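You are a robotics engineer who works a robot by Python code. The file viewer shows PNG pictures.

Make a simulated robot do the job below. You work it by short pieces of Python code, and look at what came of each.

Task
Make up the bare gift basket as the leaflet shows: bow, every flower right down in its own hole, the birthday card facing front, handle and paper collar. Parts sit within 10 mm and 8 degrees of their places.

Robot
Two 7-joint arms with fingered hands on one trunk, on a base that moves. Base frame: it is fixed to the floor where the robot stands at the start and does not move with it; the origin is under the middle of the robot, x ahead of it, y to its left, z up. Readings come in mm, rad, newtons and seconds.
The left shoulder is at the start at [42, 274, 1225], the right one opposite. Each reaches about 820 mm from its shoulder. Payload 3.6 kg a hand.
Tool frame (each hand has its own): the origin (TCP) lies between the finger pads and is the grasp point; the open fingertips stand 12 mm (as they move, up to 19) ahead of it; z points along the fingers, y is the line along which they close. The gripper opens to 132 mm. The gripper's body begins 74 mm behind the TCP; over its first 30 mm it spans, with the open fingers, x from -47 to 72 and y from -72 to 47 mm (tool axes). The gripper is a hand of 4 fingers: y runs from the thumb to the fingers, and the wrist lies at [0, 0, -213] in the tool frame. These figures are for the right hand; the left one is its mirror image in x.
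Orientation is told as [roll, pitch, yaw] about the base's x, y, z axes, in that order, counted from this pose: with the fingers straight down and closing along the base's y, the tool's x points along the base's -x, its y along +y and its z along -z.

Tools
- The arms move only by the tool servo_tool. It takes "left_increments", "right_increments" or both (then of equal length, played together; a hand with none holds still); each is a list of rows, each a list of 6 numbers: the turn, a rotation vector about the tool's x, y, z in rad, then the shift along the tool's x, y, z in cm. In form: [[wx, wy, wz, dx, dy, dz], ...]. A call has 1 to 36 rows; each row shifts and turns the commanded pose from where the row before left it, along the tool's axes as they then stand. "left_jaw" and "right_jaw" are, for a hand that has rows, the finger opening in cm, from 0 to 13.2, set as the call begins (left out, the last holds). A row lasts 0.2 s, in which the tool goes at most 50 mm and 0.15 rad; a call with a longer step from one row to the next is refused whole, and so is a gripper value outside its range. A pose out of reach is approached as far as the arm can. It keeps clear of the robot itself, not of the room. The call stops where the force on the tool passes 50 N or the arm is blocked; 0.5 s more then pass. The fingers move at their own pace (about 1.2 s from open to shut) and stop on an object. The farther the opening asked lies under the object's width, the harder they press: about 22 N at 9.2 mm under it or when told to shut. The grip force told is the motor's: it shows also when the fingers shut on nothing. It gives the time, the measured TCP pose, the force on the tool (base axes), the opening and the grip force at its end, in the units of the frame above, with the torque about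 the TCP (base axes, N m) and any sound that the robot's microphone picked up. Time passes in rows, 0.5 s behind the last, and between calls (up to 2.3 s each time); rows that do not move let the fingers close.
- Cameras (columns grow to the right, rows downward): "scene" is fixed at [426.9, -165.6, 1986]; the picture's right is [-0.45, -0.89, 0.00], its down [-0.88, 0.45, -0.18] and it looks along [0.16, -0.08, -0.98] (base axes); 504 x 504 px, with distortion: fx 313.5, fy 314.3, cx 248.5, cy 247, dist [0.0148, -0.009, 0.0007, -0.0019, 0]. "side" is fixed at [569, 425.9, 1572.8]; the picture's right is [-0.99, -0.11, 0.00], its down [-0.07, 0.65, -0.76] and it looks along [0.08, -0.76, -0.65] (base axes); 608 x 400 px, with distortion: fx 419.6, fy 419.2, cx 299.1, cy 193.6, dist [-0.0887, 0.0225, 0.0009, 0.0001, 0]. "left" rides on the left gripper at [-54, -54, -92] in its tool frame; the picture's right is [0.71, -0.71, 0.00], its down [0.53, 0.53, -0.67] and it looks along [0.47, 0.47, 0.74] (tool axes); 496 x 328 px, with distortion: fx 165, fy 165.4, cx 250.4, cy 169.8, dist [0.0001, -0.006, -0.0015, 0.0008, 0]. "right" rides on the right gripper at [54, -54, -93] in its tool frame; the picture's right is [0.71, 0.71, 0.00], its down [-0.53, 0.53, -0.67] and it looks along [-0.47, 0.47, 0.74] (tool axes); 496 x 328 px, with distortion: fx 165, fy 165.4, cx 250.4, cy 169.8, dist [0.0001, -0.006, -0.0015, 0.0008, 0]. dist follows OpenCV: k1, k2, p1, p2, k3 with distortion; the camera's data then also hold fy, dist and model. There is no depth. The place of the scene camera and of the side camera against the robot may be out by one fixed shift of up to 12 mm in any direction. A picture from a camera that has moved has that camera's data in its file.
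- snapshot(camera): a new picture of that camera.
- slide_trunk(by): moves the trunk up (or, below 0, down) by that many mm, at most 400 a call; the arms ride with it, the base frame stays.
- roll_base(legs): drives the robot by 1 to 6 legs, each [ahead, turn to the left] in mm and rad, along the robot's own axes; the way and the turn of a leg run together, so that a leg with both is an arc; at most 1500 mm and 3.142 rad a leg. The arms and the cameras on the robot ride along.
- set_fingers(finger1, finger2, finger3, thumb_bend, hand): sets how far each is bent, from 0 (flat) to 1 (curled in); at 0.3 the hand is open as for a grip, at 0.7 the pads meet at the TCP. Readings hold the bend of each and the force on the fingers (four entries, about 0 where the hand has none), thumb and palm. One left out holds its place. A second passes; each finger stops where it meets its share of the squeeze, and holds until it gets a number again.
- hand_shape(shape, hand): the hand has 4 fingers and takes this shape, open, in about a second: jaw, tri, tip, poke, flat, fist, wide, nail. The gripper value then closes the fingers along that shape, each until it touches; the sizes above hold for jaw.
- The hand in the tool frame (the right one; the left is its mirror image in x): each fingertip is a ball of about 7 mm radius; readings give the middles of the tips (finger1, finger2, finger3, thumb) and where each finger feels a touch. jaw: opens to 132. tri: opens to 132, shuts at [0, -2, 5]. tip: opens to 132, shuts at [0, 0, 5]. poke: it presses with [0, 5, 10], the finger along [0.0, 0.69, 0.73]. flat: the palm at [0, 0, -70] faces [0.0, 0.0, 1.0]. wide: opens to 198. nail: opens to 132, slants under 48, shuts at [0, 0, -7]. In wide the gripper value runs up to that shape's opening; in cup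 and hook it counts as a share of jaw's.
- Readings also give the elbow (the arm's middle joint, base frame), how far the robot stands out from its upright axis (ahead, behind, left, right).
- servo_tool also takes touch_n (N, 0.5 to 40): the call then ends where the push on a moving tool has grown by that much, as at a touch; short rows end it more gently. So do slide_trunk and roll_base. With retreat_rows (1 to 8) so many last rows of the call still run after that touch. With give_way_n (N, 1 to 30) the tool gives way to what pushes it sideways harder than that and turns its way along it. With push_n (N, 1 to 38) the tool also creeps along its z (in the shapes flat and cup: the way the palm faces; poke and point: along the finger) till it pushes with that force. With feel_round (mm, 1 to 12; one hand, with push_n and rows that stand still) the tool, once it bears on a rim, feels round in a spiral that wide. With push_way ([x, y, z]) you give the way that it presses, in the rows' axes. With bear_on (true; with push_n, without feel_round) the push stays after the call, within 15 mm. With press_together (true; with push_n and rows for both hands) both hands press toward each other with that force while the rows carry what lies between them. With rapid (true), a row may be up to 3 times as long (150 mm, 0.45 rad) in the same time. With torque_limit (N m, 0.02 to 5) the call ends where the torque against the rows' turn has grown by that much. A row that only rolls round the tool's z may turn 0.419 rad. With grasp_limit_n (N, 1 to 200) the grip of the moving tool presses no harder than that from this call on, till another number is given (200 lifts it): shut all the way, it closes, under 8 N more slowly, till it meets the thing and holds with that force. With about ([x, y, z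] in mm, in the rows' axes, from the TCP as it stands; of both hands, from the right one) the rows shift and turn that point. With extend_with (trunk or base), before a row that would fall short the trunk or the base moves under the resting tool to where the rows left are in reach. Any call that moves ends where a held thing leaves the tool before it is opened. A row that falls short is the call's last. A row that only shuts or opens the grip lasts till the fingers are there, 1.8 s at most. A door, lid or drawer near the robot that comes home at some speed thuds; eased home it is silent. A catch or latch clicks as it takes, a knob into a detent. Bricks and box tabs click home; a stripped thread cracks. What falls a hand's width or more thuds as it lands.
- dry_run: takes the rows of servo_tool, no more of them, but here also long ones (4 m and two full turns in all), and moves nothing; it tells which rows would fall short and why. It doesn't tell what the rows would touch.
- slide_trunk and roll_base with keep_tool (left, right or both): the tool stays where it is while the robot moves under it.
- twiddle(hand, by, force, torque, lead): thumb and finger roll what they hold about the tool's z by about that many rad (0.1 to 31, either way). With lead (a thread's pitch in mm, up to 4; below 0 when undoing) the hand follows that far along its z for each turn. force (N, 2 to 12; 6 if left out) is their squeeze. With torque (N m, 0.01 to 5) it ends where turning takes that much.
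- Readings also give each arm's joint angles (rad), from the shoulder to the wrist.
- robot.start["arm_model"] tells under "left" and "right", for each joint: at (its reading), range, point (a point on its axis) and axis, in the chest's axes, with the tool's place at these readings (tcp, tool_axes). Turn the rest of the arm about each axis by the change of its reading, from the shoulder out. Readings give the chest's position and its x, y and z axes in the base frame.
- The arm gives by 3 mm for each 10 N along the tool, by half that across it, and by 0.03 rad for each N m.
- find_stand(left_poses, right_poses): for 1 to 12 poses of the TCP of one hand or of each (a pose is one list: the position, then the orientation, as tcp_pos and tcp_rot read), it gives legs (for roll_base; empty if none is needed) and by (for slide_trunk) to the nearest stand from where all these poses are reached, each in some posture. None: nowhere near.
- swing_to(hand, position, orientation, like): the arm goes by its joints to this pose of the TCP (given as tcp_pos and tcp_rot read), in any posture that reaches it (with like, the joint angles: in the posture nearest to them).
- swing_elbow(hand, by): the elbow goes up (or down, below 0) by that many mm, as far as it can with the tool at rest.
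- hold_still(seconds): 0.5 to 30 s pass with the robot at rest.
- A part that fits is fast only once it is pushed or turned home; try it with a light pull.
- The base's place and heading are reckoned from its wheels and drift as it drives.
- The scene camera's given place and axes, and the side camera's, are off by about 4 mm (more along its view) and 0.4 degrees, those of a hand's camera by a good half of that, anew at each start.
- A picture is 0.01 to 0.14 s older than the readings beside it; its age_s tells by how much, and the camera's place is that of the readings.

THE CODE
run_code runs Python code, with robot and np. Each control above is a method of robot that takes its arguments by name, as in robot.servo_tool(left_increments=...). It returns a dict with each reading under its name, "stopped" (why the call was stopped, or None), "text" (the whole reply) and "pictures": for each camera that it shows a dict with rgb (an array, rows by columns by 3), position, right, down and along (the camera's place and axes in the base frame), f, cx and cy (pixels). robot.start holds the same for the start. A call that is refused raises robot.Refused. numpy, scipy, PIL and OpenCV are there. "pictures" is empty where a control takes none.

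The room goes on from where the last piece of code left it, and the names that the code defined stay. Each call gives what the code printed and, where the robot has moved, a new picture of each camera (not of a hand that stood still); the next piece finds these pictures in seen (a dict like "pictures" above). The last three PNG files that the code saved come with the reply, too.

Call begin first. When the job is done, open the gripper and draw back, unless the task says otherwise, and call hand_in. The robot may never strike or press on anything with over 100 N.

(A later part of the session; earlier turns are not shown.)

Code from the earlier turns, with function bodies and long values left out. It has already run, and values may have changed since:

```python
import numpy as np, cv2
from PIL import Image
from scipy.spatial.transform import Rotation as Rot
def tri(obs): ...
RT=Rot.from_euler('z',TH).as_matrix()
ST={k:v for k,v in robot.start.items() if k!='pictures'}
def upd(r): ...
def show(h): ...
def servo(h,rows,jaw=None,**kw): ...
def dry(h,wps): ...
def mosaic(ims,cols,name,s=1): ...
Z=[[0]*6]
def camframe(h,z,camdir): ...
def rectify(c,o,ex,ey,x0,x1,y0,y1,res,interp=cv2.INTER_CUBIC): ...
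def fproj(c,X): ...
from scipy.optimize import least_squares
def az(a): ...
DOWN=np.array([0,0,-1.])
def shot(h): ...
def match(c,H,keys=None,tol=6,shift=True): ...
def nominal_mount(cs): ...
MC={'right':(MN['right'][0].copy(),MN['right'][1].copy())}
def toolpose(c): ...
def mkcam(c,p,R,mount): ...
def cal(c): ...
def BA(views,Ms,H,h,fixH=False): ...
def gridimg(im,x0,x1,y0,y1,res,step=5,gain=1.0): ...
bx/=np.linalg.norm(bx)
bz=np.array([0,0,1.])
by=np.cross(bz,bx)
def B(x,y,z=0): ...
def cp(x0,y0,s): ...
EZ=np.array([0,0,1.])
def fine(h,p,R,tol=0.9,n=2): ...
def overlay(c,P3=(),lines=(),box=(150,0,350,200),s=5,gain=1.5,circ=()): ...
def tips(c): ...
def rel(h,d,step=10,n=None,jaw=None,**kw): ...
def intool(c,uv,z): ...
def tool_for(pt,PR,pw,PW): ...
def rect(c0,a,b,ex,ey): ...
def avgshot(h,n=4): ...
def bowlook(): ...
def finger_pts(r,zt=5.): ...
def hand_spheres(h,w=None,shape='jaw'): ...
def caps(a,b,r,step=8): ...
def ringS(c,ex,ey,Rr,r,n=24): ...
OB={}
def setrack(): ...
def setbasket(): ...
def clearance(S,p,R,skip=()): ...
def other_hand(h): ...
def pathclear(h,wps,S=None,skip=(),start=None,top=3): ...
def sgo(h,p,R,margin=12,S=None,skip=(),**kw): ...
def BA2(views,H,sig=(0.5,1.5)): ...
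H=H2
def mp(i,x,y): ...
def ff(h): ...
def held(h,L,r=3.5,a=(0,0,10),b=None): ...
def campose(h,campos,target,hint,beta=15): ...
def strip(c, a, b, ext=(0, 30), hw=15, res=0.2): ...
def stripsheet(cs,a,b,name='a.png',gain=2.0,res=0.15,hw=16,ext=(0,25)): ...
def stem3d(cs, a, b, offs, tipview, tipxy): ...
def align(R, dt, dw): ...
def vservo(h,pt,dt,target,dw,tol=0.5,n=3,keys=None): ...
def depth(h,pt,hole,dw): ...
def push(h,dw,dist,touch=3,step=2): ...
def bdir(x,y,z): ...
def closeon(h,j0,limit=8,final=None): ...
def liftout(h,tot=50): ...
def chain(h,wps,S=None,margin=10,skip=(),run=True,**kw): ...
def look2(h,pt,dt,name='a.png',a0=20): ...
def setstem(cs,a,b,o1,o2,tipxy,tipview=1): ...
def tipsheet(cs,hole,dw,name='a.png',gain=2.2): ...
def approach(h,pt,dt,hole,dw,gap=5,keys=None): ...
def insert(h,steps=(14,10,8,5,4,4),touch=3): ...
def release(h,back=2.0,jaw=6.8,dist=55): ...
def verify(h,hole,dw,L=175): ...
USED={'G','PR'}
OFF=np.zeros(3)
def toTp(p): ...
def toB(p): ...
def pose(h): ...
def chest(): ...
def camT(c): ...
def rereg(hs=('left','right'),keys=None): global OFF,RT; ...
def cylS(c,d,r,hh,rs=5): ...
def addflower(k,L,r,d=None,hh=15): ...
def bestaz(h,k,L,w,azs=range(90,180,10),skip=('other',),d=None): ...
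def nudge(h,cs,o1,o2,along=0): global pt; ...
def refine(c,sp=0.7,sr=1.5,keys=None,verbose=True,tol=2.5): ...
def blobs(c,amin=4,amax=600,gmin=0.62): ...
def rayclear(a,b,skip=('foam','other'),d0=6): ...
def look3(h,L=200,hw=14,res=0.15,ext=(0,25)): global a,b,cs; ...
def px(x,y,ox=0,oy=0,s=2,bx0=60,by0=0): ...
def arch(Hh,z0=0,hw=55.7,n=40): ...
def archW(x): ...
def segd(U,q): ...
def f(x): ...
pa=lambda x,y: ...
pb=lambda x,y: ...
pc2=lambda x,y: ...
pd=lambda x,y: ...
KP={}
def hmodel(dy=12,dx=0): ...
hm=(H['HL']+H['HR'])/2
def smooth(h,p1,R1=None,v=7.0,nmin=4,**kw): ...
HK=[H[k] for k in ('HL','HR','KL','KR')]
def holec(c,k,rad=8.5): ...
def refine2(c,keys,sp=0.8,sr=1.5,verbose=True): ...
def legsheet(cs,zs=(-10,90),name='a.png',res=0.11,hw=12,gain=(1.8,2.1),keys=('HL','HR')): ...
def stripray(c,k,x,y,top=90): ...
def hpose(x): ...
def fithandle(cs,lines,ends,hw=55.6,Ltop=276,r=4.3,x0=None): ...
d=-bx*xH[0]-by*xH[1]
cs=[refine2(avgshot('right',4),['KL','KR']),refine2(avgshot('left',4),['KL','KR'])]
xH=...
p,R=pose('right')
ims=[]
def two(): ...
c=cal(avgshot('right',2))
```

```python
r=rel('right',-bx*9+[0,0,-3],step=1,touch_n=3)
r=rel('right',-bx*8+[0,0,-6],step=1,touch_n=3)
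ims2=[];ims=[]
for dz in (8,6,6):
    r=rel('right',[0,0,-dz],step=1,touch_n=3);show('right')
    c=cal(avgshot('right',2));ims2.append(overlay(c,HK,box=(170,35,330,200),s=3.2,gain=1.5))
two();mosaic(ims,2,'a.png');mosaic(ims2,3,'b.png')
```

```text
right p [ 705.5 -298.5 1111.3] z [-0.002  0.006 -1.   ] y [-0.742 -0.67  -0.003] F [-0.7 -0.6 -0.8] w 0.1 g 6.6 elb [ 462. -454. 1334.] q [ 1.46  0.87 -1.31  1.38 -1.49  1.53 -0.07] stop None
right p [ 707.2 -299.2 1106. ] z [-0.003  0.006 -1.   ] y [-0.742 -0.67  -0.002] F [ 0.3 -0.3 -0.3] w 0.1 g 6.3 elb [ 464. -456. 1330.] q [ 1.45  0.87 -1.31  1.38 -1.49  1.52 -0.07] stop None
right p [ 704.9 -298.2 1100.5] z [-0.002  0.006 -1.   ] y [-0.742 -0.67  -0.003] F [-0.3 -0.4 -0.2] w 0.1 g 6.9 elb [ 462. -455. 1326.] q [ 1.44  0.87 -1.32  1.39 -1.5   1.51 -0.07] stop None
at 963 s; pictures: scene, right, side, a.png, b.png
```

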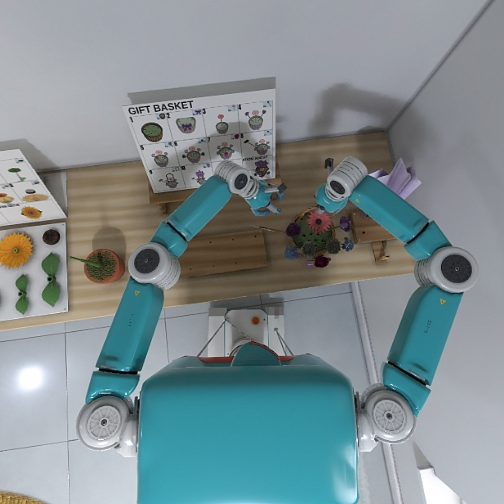

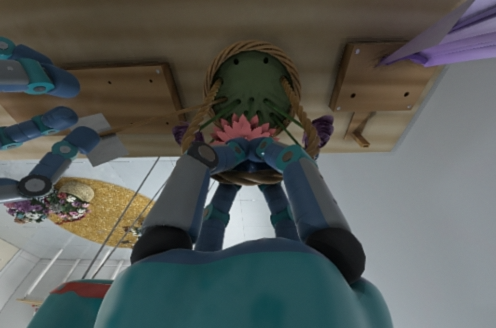

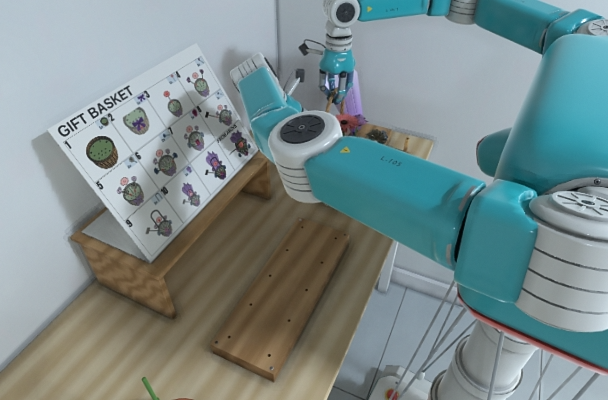

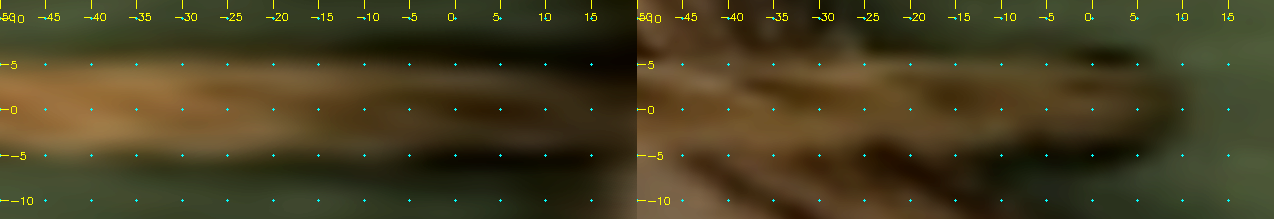

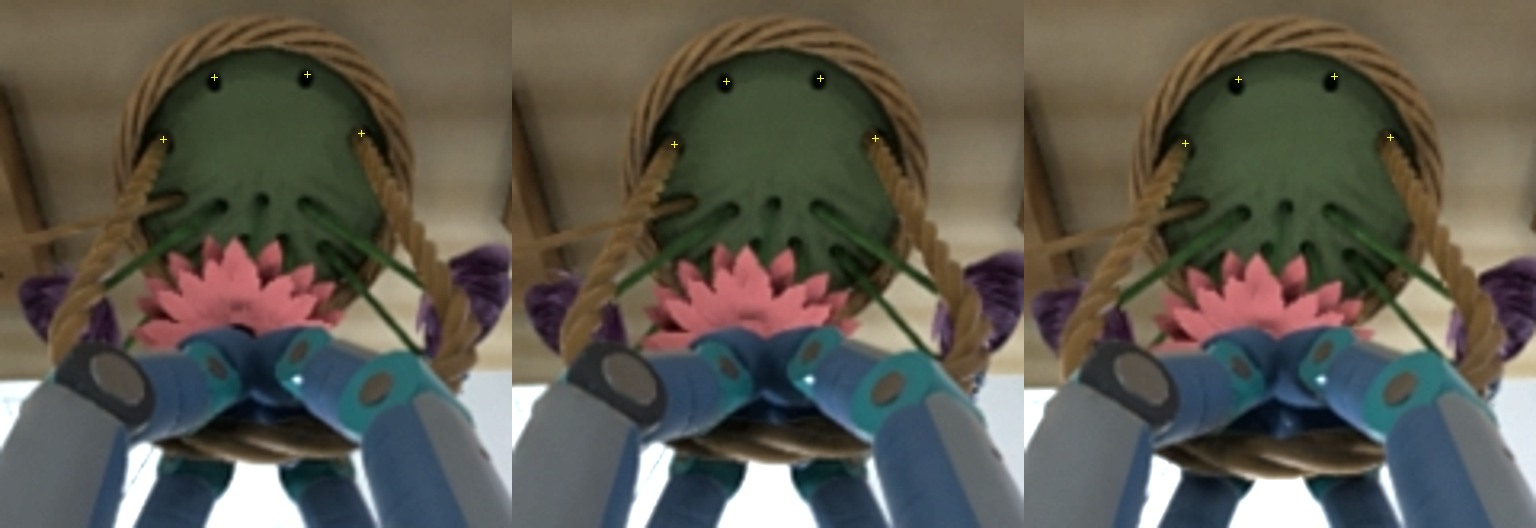

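```python
r=rel('right',by*3+[0,0,3],step=1,touch_n=3)
ims2=[]
for j in (2.5,4.5,6.5,8.5):
    servo('right',Z*5,j);print(ST['right_width'],ff('right'))
    c=cal(avgshot('right',2));ims2.append(overlay(c,HK,box=(160,35,340,220),s=2.6,gain=1.5))
mosaic(ims2,2,'b.png')
cs=[refine2(avgshot('right',3),['KL','KR']),refine2(avgshot('left',3),['KL','KR'])]
legsheet(cs,zs=(-15,200),res=0.2,hw=22)
```

```text
25.2 [0.0, 0.0, 0.0, 0.0]
44.9 [0.0, 0.0, 0.1, 0.0]
64.6 [0.0, 0.0, 0.0, 0.1]
84.0 [0.0, 0.0, 0.1, 0.0]
ref2 {'KL': ([-1.1, 1.7], np.float64(6.7)), 'KR': ([-1.1, 1.5], np.float64(6.5))} [ 0.9 -1.5 -0.3 -0.6 -0.5 -0.1] rms 0.04
ref2 {'KL': ([-1.2, 0.1], np.float64(6.9)), 'KR': ([-1.0, 0.1], np.float64(6.8))} [ 0.9 -0.1 -0.  -0.  -0.4  0.1] rms 0.05
at 971 s; pictures: scene, right, side, b.png, a.png
```

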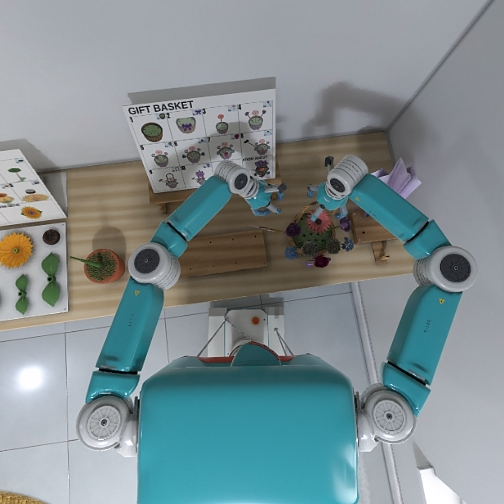

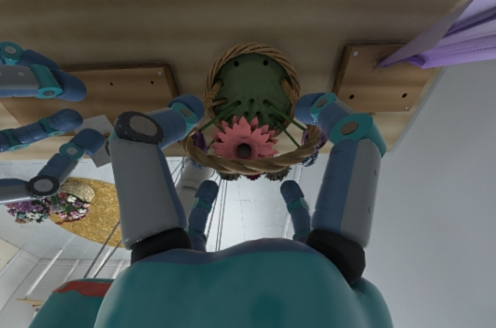

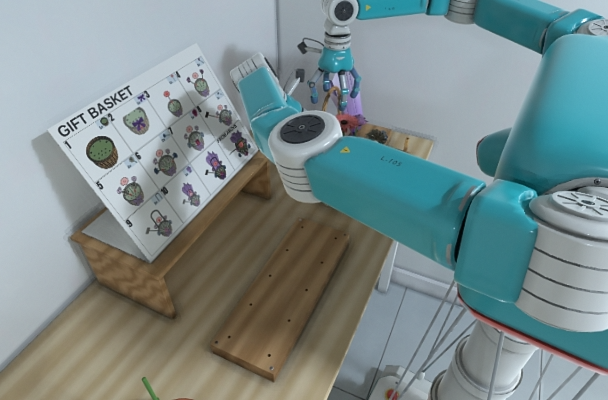

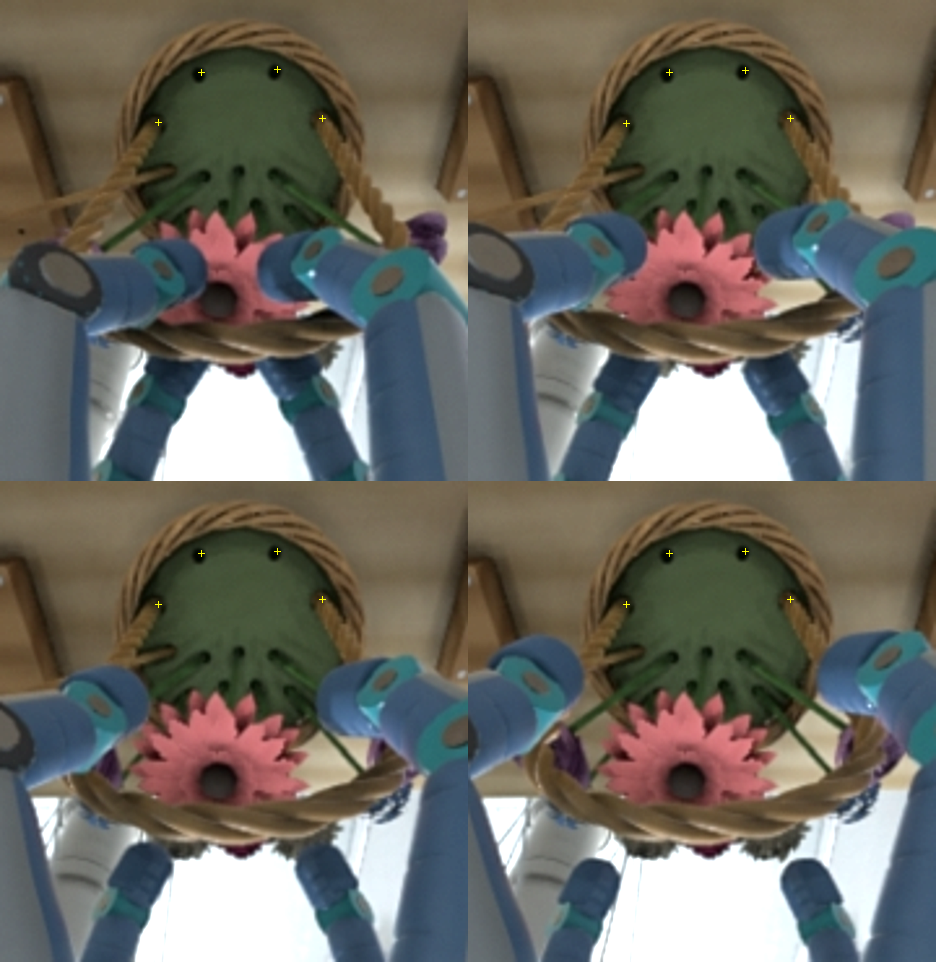

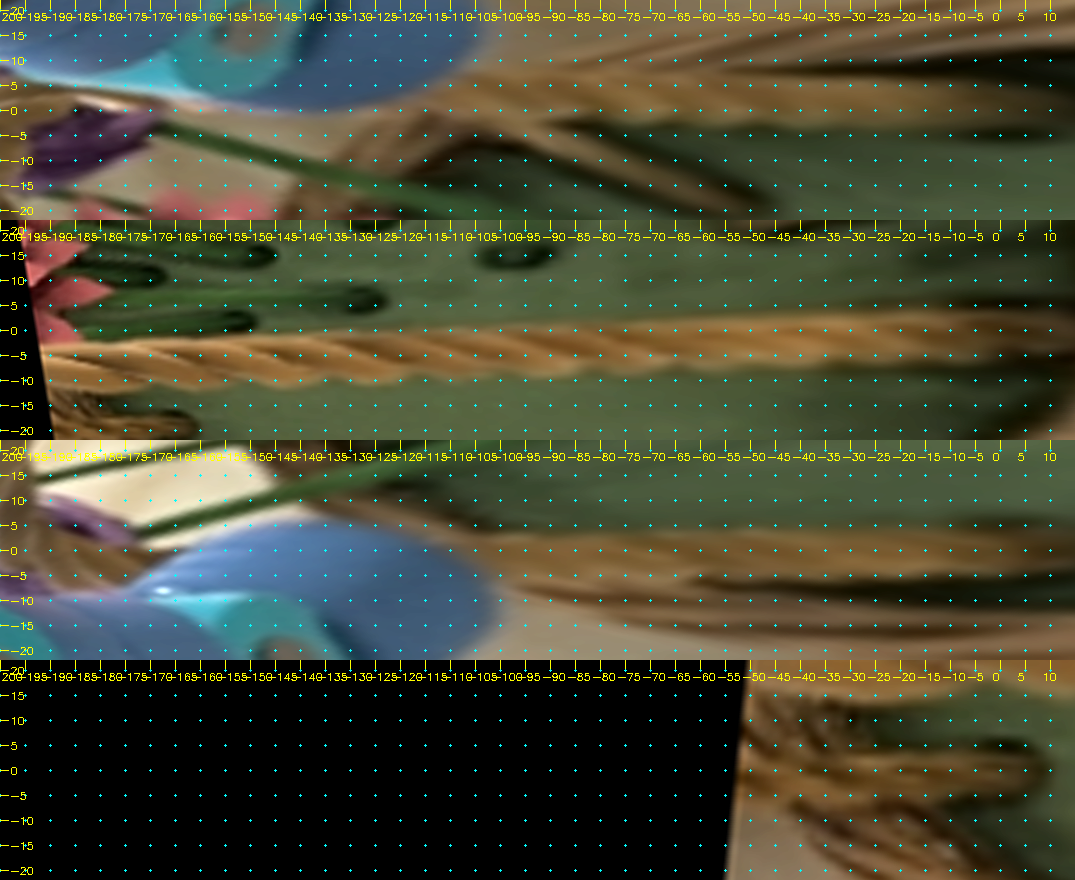

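```python
r=rel('right',[0,0,45],step=5,touch_n=2);print(ff('right'))
r=rel('right',[0,0,35],step=12)
USED|={'HL','HR'}
A_=arch(243,0,n=24);A2=A_.copy();A2[:,0]*=1.03
Qh=np.c_[bx,by,bz]@Rot.from_euler('x',-0.037).as_matrix()
Wb=A2@Qh.T+hm+by*1
OB['handle']=np.c_[Wb,np.full(len(Wb),7.)]
cH=refine2(avgshot('right',3),['KL','KR'])
p,R=pose('left')
ok=chain('left',[(p+[-10,30,70],R),(np.array([600,40,1230.]),camframe('left',DOWN,az(200)))],margin=15);show('left');show('right')
Image.fromarray(overlay(cH,lines=[Wb],box=(130,20,370,200),s=4,gain=1.3)).save('a.png')
print(robot.start['text'][:200] if 0 else '', [l for l in ST['text'].split('\n') if 'stands' in l or 'trunk' in l or 'chest' in l])
```

```text
[0.0, 0.0, 0.0, 0.1]
ref2 {'KL': ([-1.7, 1.3], np.float64(5.9)), 'KR': ([-1.7, 1.1], np.float64(6.0))} [ 1.4 -0.9 -0.2 -0.7 -0.8 -0.1] rms 0.03
[('f_C', 27), ('other', 68), ('handle', 68)] every row is in reach
left p [ 599.9   39.6 1228.7] z [ 0.008 -0.    -1.   ] y [ 0.906 -0.423  0.007] F [0.3 0.  0.7] w 40.1 g 0.1 elb [ 586.  326. 1393.] q [ 1.68  0.74 -1.12  1.83  1.83 -1.71  1.18] stop None
right p [ 708.  -298.6 1183.6] z [-0.002  0.006 -1.   ] y [-0.742 -0.67  -0.003] F [-0.3 -0.1  0.2] w 84.0 g 0.2 elb [ 462. -449. 1372.] q [ 1.57  0.88 -1.28  1.33 -1.42  1.64 -0.1 ] stop None
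 ['trunk travel left (down, up): [-574.0, 101.0]', 'stands out: [649.0, 259.0, 424.0, 485.0]', 'chest position: [198.5, -62.5, 1298.3]', 'chest axes: [[0.8887, -0.4585, -0.0033], [0.4585, 0.8887, 0.0002], [0.0029, -0.0017, 1.0]]']
at 979 s; pictures: scene, right, left, side, a.png
```

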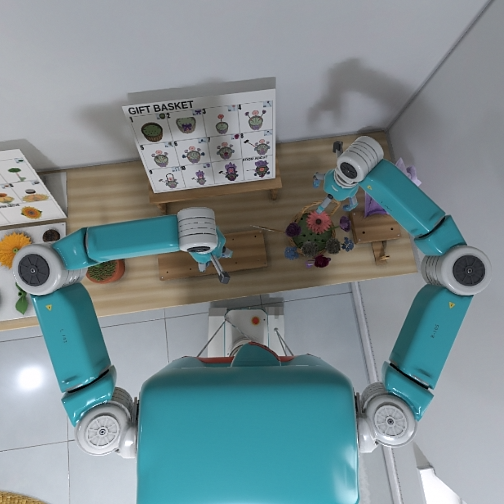

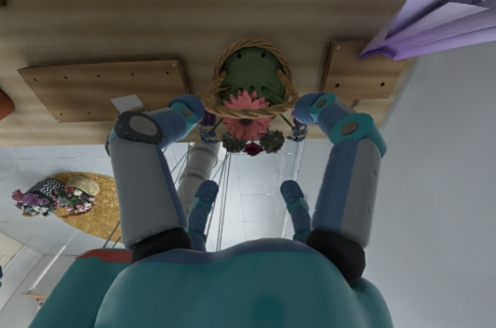

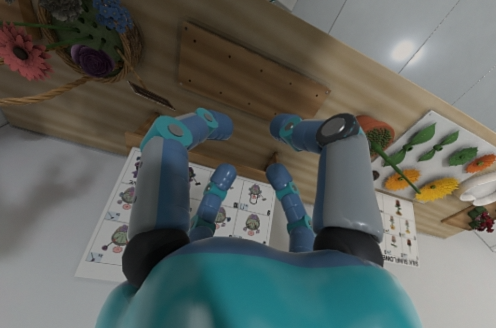

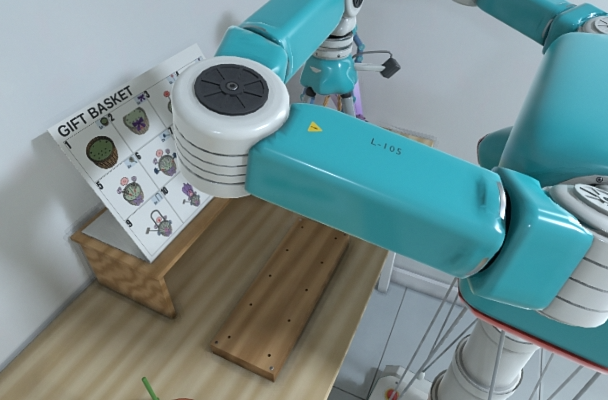

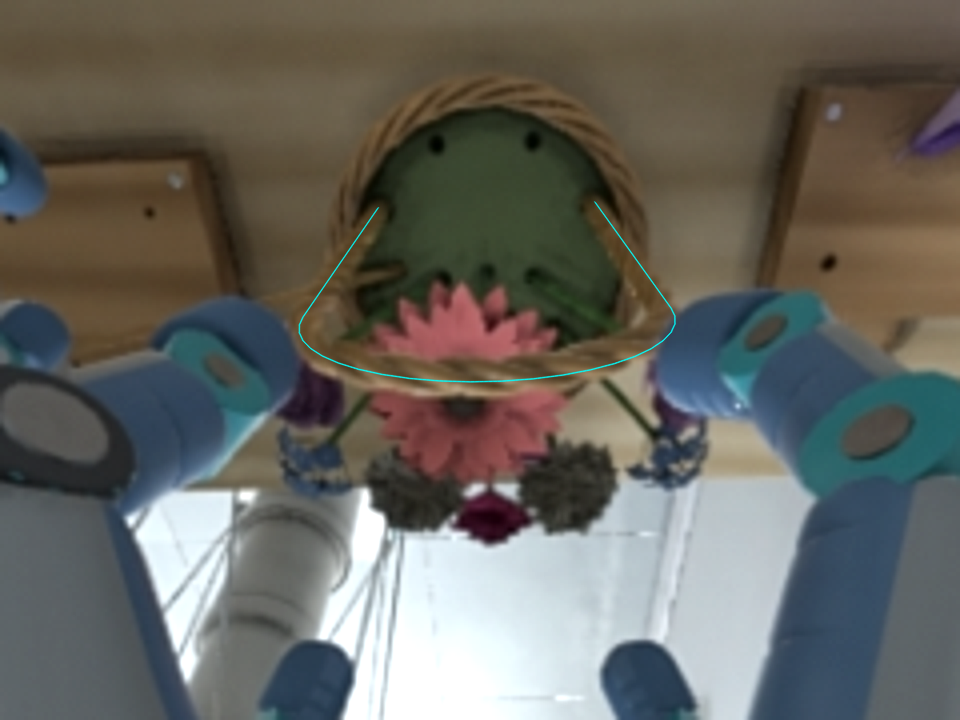

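```python
UV=[]
for P_,a_,z_ in [((520,250,1080),130,DOWN),((410,420,900),90,DOWN),((385,440,860),40,(0,-0.3,-1))]:
    R_=camframe('left',z_,az(a_))
    ok=chain('left',[(np.array(P_,float),R_)],margin=15)
    if not ok:break
    UV.append(cal(avgshot('left',1)));show('left')
mosaic([overlay(c,box=(0,0,496,260),s=2,gain=1.2) for c in UV[1:]],1,'a.png')
```

```text
[('pot', 175), ('table', 227), ('f_C', 230)] every row is in reach
left p [ 517.9  249.5 1080.8] z [-0.006 -0.002 -1.   ] y [-0.083 -0.997  0.003] F [ 0.1  0.3 -0.7] w 40.1 g 0.0 elb [ 464.  535. 1300.] q [ 0.93  1.37 -0.91  2.51  1.54 -1.56 -0.18] stop None
[('table', 110), ('pot', 144), ('leaf', 296)] left hand would fall short: row 1, 2, 3, 4 (row 1: joint 4, 6 at its end (1 is at the shoulder); short by 51.0 mm and 0.14 rad; another posture of the arm reaches the last pose; with extend_with the robot looks for a place from which the rows are in 
Traceback (most recent call last):
  File "code174", line 7, in <module>
    mosaic([overlay(c,box=(0,0,496,260),s=2,gain=1.2) for c in UV[1:]],1,'a.png')
    ~~~~~~^^^^^^^^^^^^^^^^^^^^^^^^^^^^^^^^^^^^^^^^^^^^^^^^^^^^^^^^^^^^^^^^^^^^^^^
  File "code5", line 5, in mosaic
    h=max(i.shape[0] for i in ims);w=max(i.shape[1] for i in ims)
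ValueError: max() iterable argument is empty
at 982 s; pictures: scene, left, side
```

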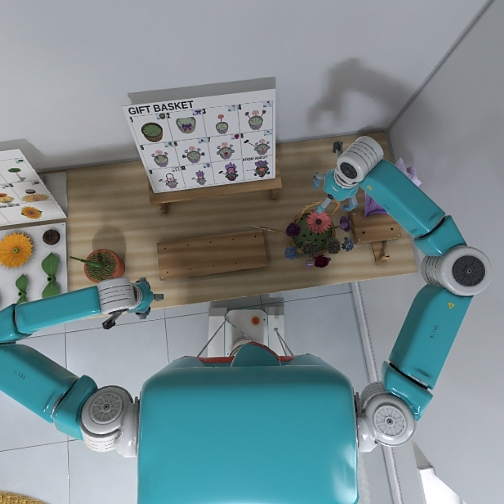

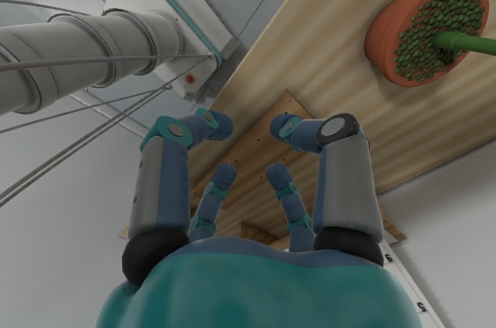

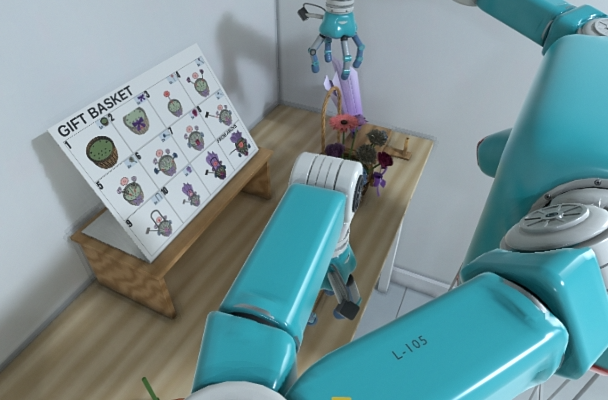

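```python
for P_,a_,z_ in [((520,250,1080),95,DOWN),((470,60,1060),40,(-0.2,0,-1))]:
    R_=camframe('left',z_,az(a_))
    ok=chain('left',[(np.array(P_,float),R_)],margin=15)
    if not ok:break
    UV.append(cal(avgshot('left',1)));show('left')
cp_,cR=chest()
fw=cR[:,0].copy();fw[2]=0;fw/=np.linalg.norm(fw);lf=np.cross(EZ,fw)
ax0=np.array([cp_[0],cp_[1],0]);print(ax0,fw)
mosaic([gridimg(rectify(c,ax0,fw,EZ,-300,500,0,1200,1.6),-300,500,0,1200,1.6,100,1.2) for c in UV[:2]],2,'a.png')
mosaic([overlay(c,box=(0,0,496,260),s=2,gain=1.2) for c in UV[1:]],1,'b.png')
```

```text
[('pot', 166), ('table', 227), ('leaf', 295)] every row is in reach
left p [ 522.6  249.2 1080. ] z [ 0.001 -0.001 -1.   ] y [-0.642 -0.766 -0.   ] F [-0.1 -1.3  0.8] w 40.1 g 0.1 elb [ 466.  537. 1294.] q [ 0.92  1.36 -0.9   2.51  1.53 -1.57 -0.8 ] stop None
[('pot', 174), ('table', 202), ('f_C', 213)] every row is in reach
left p [ 468.3   60.  1058.5] z [-0.195  0.004 -0.981] y [-0.978  0.077  0.195] F [-0.2 -0.2  0.3] w 40.1 g 0.0 elb [ 579.  338. 1224.] q [ 1.17  0.61 -1.13  2.22  1.55 -1.69 -1.28] stop None
[205.55    7.798   0.   ] [ 0.991 -0.137  0.   ]
at 987 s; pictures: scene, left, side, a.png, b.png
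```

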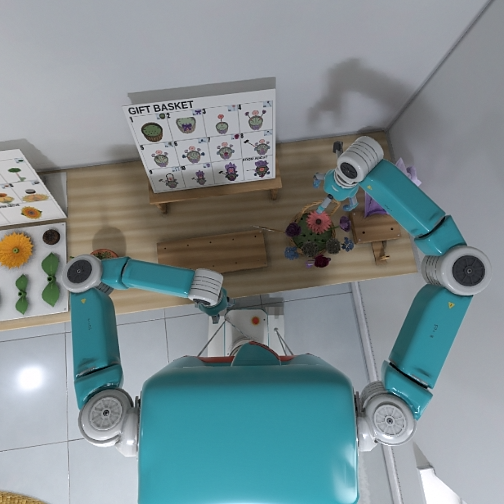

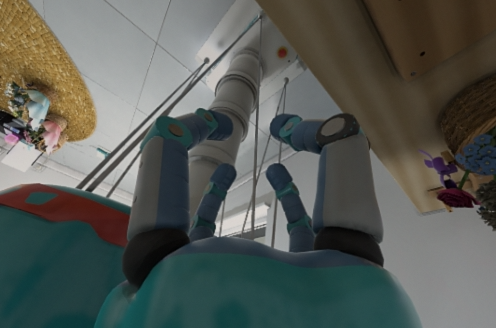

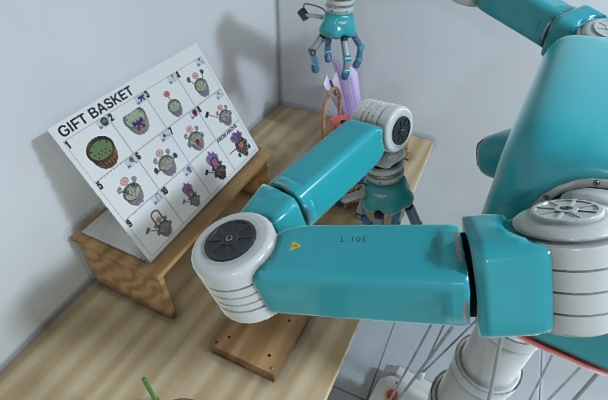

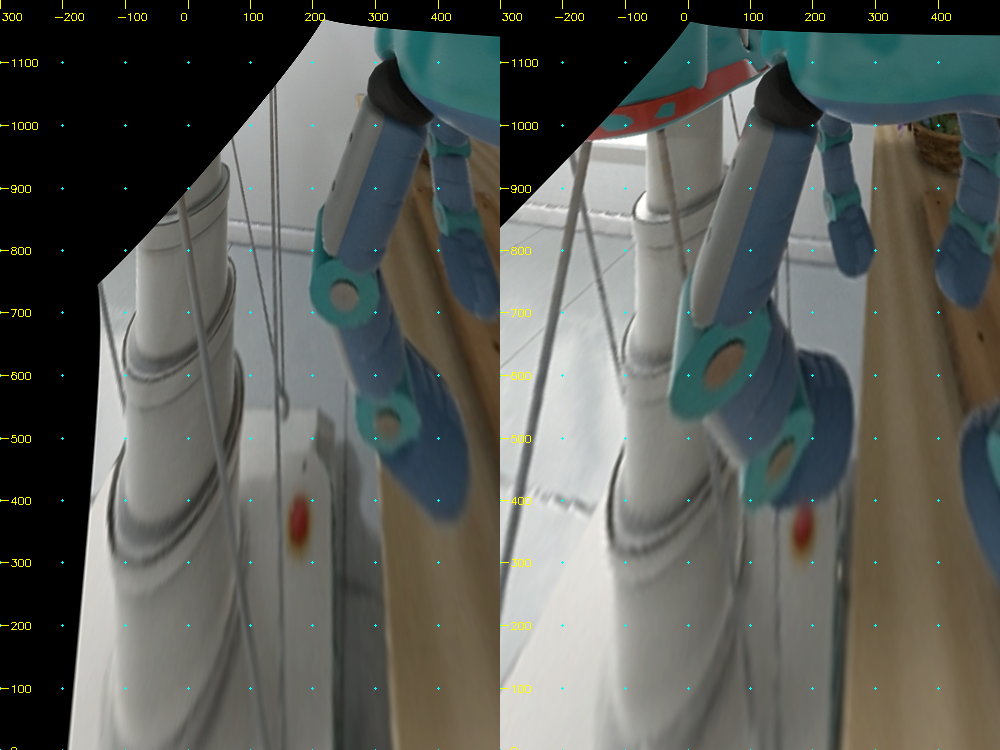

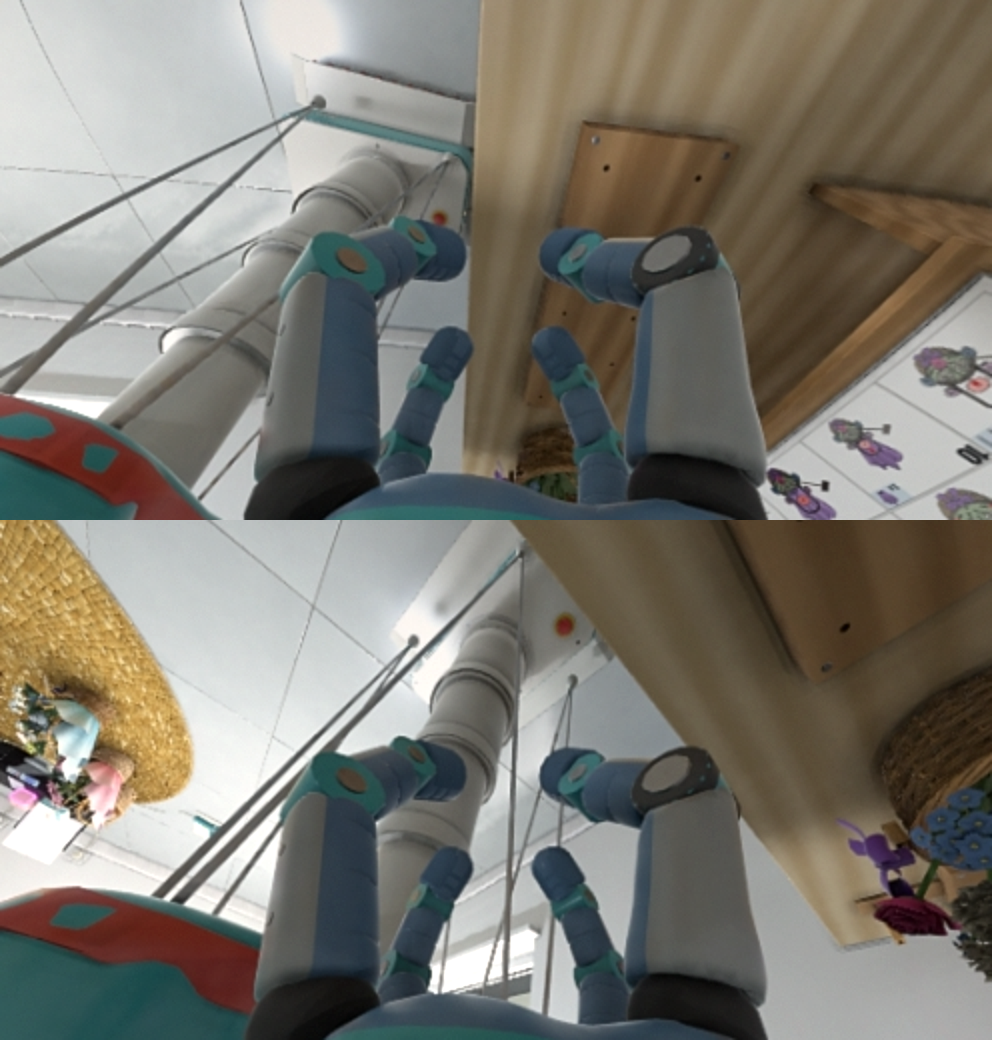

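```python
X,e=tri([(UV[1],np.array([447,157])/2),(UV[2],np.array([522,33])/2),(UV[0],np.array([216.,55]))]);print('FL ball',X.round(),e.round(),((X-ax0)@fw).round(),((X-ax0)@lf).round())
X,e=tri([(UV[2],np.array([573,160])/2),(UV[0],np.array([166.,88]))]);print('FR ball',X.round(),e.round(),((X-ax0)@fw).round(),((X-ax0)@lf).round())
ok=chain('left',[(np.array([520,40,1170.]),camframe('left',DOWN,az(60)))],margin=15)
r=rel('right',[0,0,30],step=15)
r=upd(robot.roll_base(legs=[[0,0.58]],keep_tool='right',touch_n=10));print(r['stopped'],chest());show('right');show('left')
```

```text
FL ball [404.  94. 231.] [ 8.  9. 16.] 185.0 113.0
FR ball [ 310. -162.  280.] [10. 10.] 126.0 -154.0
[('table', 211), ('f_C', 213), ('f_BL', 259)] every row is in reach
None (array([ 216.844,  -20.03 , 1300.9  ]), array([[ 0.9  , -0.436,  0.003],
       [ 0.436,  0.9  ,  0.001],
       [-0.003,  0.   ,  1.   ]]))
right p [ 708.2 -294.6 1212.6] z [ 0.001  0.004 -1.   ] y [-0.736 -0.677 -0.003] F [-0.7  0.3  0.4] w 84.1 g 0.0 elb [ 516. -514. 1416.] q [ 1.35  1.92 -1.18  2.08 -1.21  1.57  0.2 ] stop None
left p [ 446.2  210.1 1170.5] z [-0.004 -0.007 -1.   ] y [-0.656 -0.755  0.008] F [-0.2 -1.  -0.8] w 40.1 g 0.1 elb [ 343.  474. 1339.] q [ 1.47  0.76 -1.04  2.2   1.74 -1.71 -0.99] stop None
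at 995 s; pictures: scene, right, left, side
```

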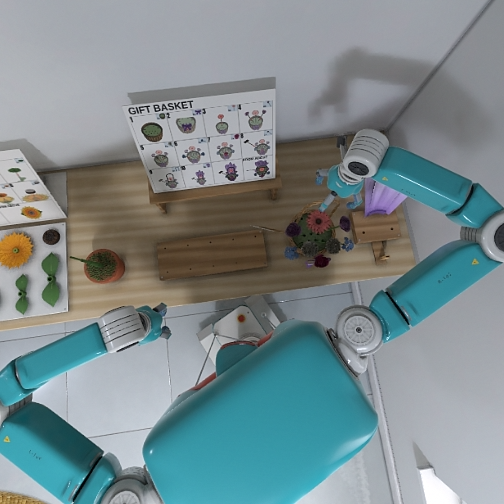

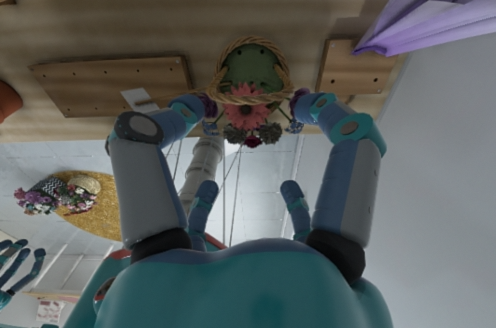

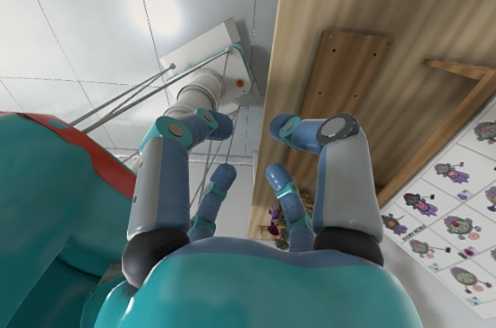

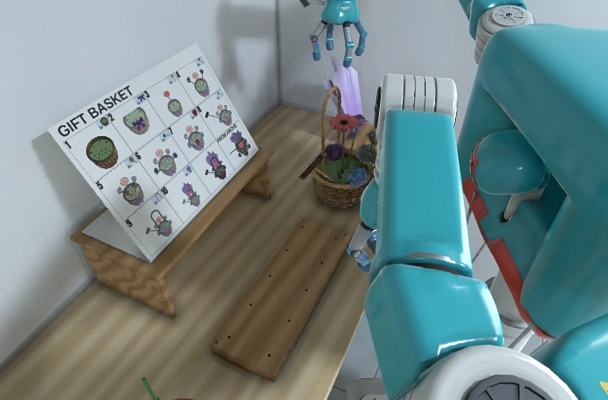

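```python
H['S1']=np.array([655.7,-508,839.4]);H['S2']=np.array([655.6,-619.9,839.4]);H['R1']=np.array([705,-16,836.])
cHn=cH
for k in ('S1','S2','R1'):
    X,d=holec(cH,k,8);print(k,X.round(1),round(d,1));H[k]=X
def rereg2(cks):
    global RT,OFF
    G=H['G'];obs=[]
    for c,keys in cks:
        c0=cal(c);hs={k:holec(c0,k,11 if k in('S1','S2','R1') else 9.5) for k in keys};obs.append((c0,keys,fproj(c0,np.array([hs[k][0] for k in keys]))))
        print({k:((hs[k][0]-H[k])[:2].round(1).tolist(),round(float(hs[k][1]),1)) for k in keys})
    def mk(c,x,e):
        Q=Rot.from_euler('z',x[2]*1e-3).as_matrix()
        return mkcam(c,G+Q@(c['p']-G)+[x[0],x[1],0]+e[:3],Rot.from_rotvec(e[3:]*1e-3).as_matrix()@Q@c['R'],MC[c['h']])
    def f(x):
        res=[x[:2]/15,[x[2]/15]]
        for i,(c,keys,uv) in enumerate(obs):
            e=x[3+6*i:9+6*i];res+=[e[:3]/0.6,e[3:]/1.5]
            w=np.array([0.15 if k[0]=='K' else 0.4 for k in keys])[:,None]
            res.append(((fproj(mk(c,x,e),np.array([H[k] for k in keys]))-uv)/w).ravel())
        return np.concatenate(res)
    s=least_squares(f,np.zeros(3+6*len(obs)),loss='soft_l1');x=s.x;print('shift mm,mrad',x[:3].round(1),'rest',x[3:].round(1),'cost',round(s.cost,1))
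    return x
def applyreg(x):
    global RT,OFF
    G=H['G'];Q=Rot.from_euler('z',x[2]*1e-3).as_matrix()
    OFF=G+Q@(OFF-G)+[x[0],x[1],0];RT=RT@Q.T
c=avgshot('right',3)
xr=rereg2([(c,['KL','KR','S1','S2','R1'])])
Image.fromarray(overlay(cal(c),[H[k] for k in ('KL','KR','S1','S2','R1')],box=(90,20,410,140),s=4.5,gain=1.4)).save('a.png')
```

```text
S1 [ 659.4 -508.3  839.4] 6.7
S2 [ 657.2 -617.7  839.4] 6.6
R1 [706.6 -17.  836. ] 4.1
{'KL': ([0.6, 5.2], 6.0), 'KR': ([0.9, 4.9], 5.6), 'S1': ([2.2, 4.0], 6.8), 'S2': ([3.6, 4.0], 6.7), 'R1': ([-1.3, 4.8], 4.1)}
shift mm,mrad [-0.8 -4.6 -8.1] rest [-0.  -0.  -0.2  0.2  0.  -0.1] cost 0.7
at 995 s; pictures: a.png
```

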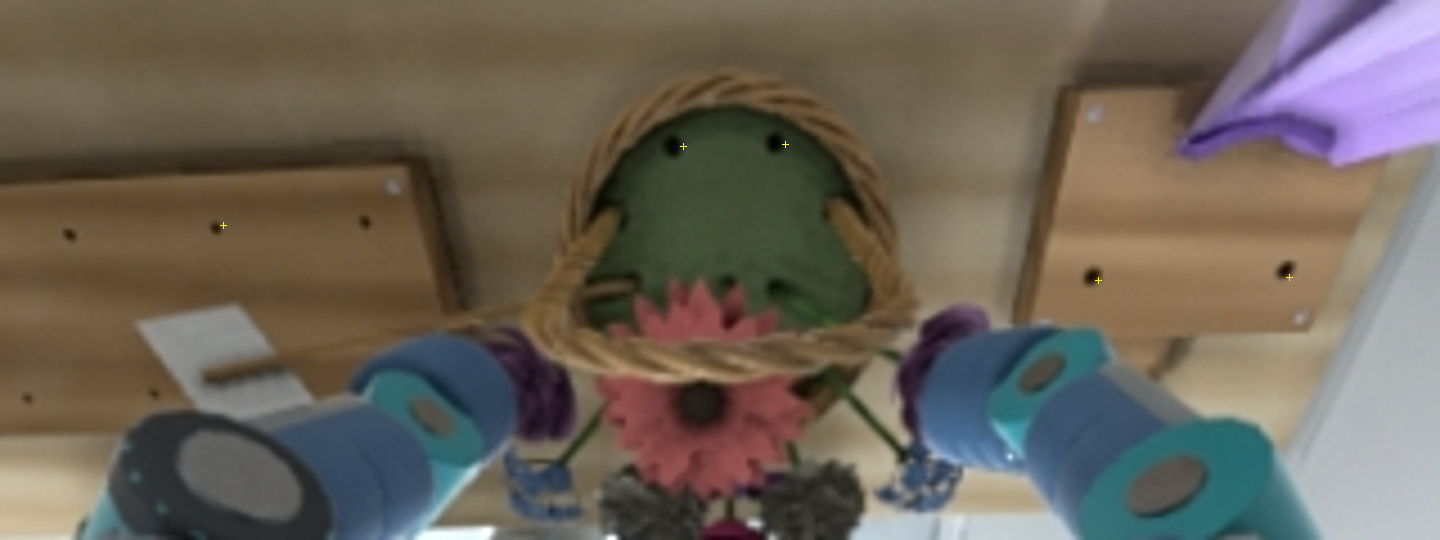

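```python
applyreg(xr)
K2=[]
plans=[((650,-520,1190),(790,-560,1010),(1,0,0.3),14),((660,-600,1170),(800,-570,1020),(1,0,0.3),14),((820,-470,1240),(800,-560,1030),(0,1,0),16),((880,-540,1230),(800,-560,1030),(0.5,1,0),14)]
for cp0,tg,hint,be in plans:
    P_,R_=campose('right',cp0,tg,hint,be);print(P_.round(),R_[:,2].round(2))
    cl=clearance(hand_spheres('right',60),P_,R_,skip=('other',));print(sorted([(round(v),k) for k,v in cl.items()])[:2],dry('right',[(P_+[0,0,60],R_),(P_,R_)])['text'].split('\n')[0][:150])
```

```text
[ 677. -542. 1074.] [ 0.78 -0.15 -0.61]
[(92, 'collar'), (100, 'f_PR')] every row is in reach
[ 698. -580. 1056.] [ 0.83  0.12 -0.54]
[(32, 'wall'), (70, 'collar')] every row is in reach
[ 812. -557. 1155.] [-0.09 -0.12 -0.99]
[(43, 'collar'), (98, 'wall')] every row is in reach
[ 820. -595. 1140.] [-0.27  0.13 -0.95]
[(15, 'wall'), (28, 'collar')] right hand would fall short: row 5, 6 (row 5: joint 6 at its end (1 is at the shoulder); short by 29.0 mm and 0.105 rad; no clear posture reaches the
at 995 s; pictures: scene, side
```

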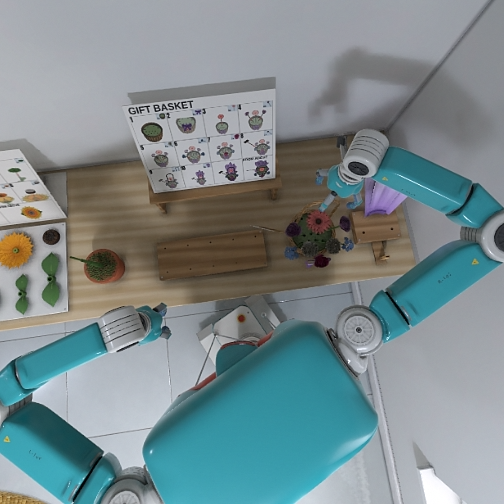

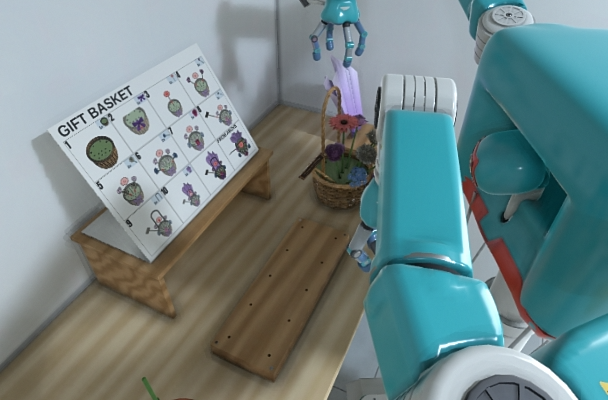

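```python
servo('right',Z*3,6.0)
for cp0,tg,hint,be in [((820,-450,1250),(800,-560,1030),(0,1,0),18),((760,-480,1240),(805,-560,1030),(0.6,1,0),16),((660,-530,1230),(800,-560,1030),(1,0.1,0.3),16)]:
    P_,R_=campose('right',cp0,tg,hint,be)
    ok=chain('right',[(P_,R_)],margin=20)
    if not ok:continue
    K2.append(cal(avgshot('right',3)));show('right')
mosaic([overlay(c,list(KP.values()),box=(100,0,400,190),s=2.6,gain=1.1) for c in K2],2,'a.png')
```

```text
[('collar', 53), ('handle', 67), ('wall', 117)] every row is in reach
right p [ 813.6 -537.9 1168.4] z [-0.085 -0.15  -0.985] y [ 0.717 -0.696  0.044] F [-0.5 -0.8 -0.2] w 58.5 g 0.1 elb [ 540. -512. 1387.] q [ 1.12  1.8  -1.28  1.2  -1.39  1.6  -2.26] stop None
[('collar', 50), ('wall', 84), ('handle', 149)] every row is in reach
right p [ 756.8 -555.6 1146.8] z [ 0.345 -0.108 -0.932] y [ 0.22  -0.956  0.192] F [ 0.3 -0.6  0.2] w 58.5 g 0.0 elb [ 411. -539. 1447.] q [ 1.04  2.28 -1.52  1.81 -1.34  0.85 -1.6 ] stop None
[('collar', 58), ('wall', 83), ('f_PR', 132)] every row is in reach
right p [ 684.5 -550.  1112. ] z [ 0.773 -0.08  -0.629] y [-0.413 -0.816 -0.404] F [-0.3 -0.4  0.6] w 58.5 g 0.0 elb [ 402. -497. 1510.] q [ 0.46  2.44 -1.73  2.23 -1.03 -0.5  -1.04] stop None
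at 1006 s; pictures: scene, right, side, a.png
```

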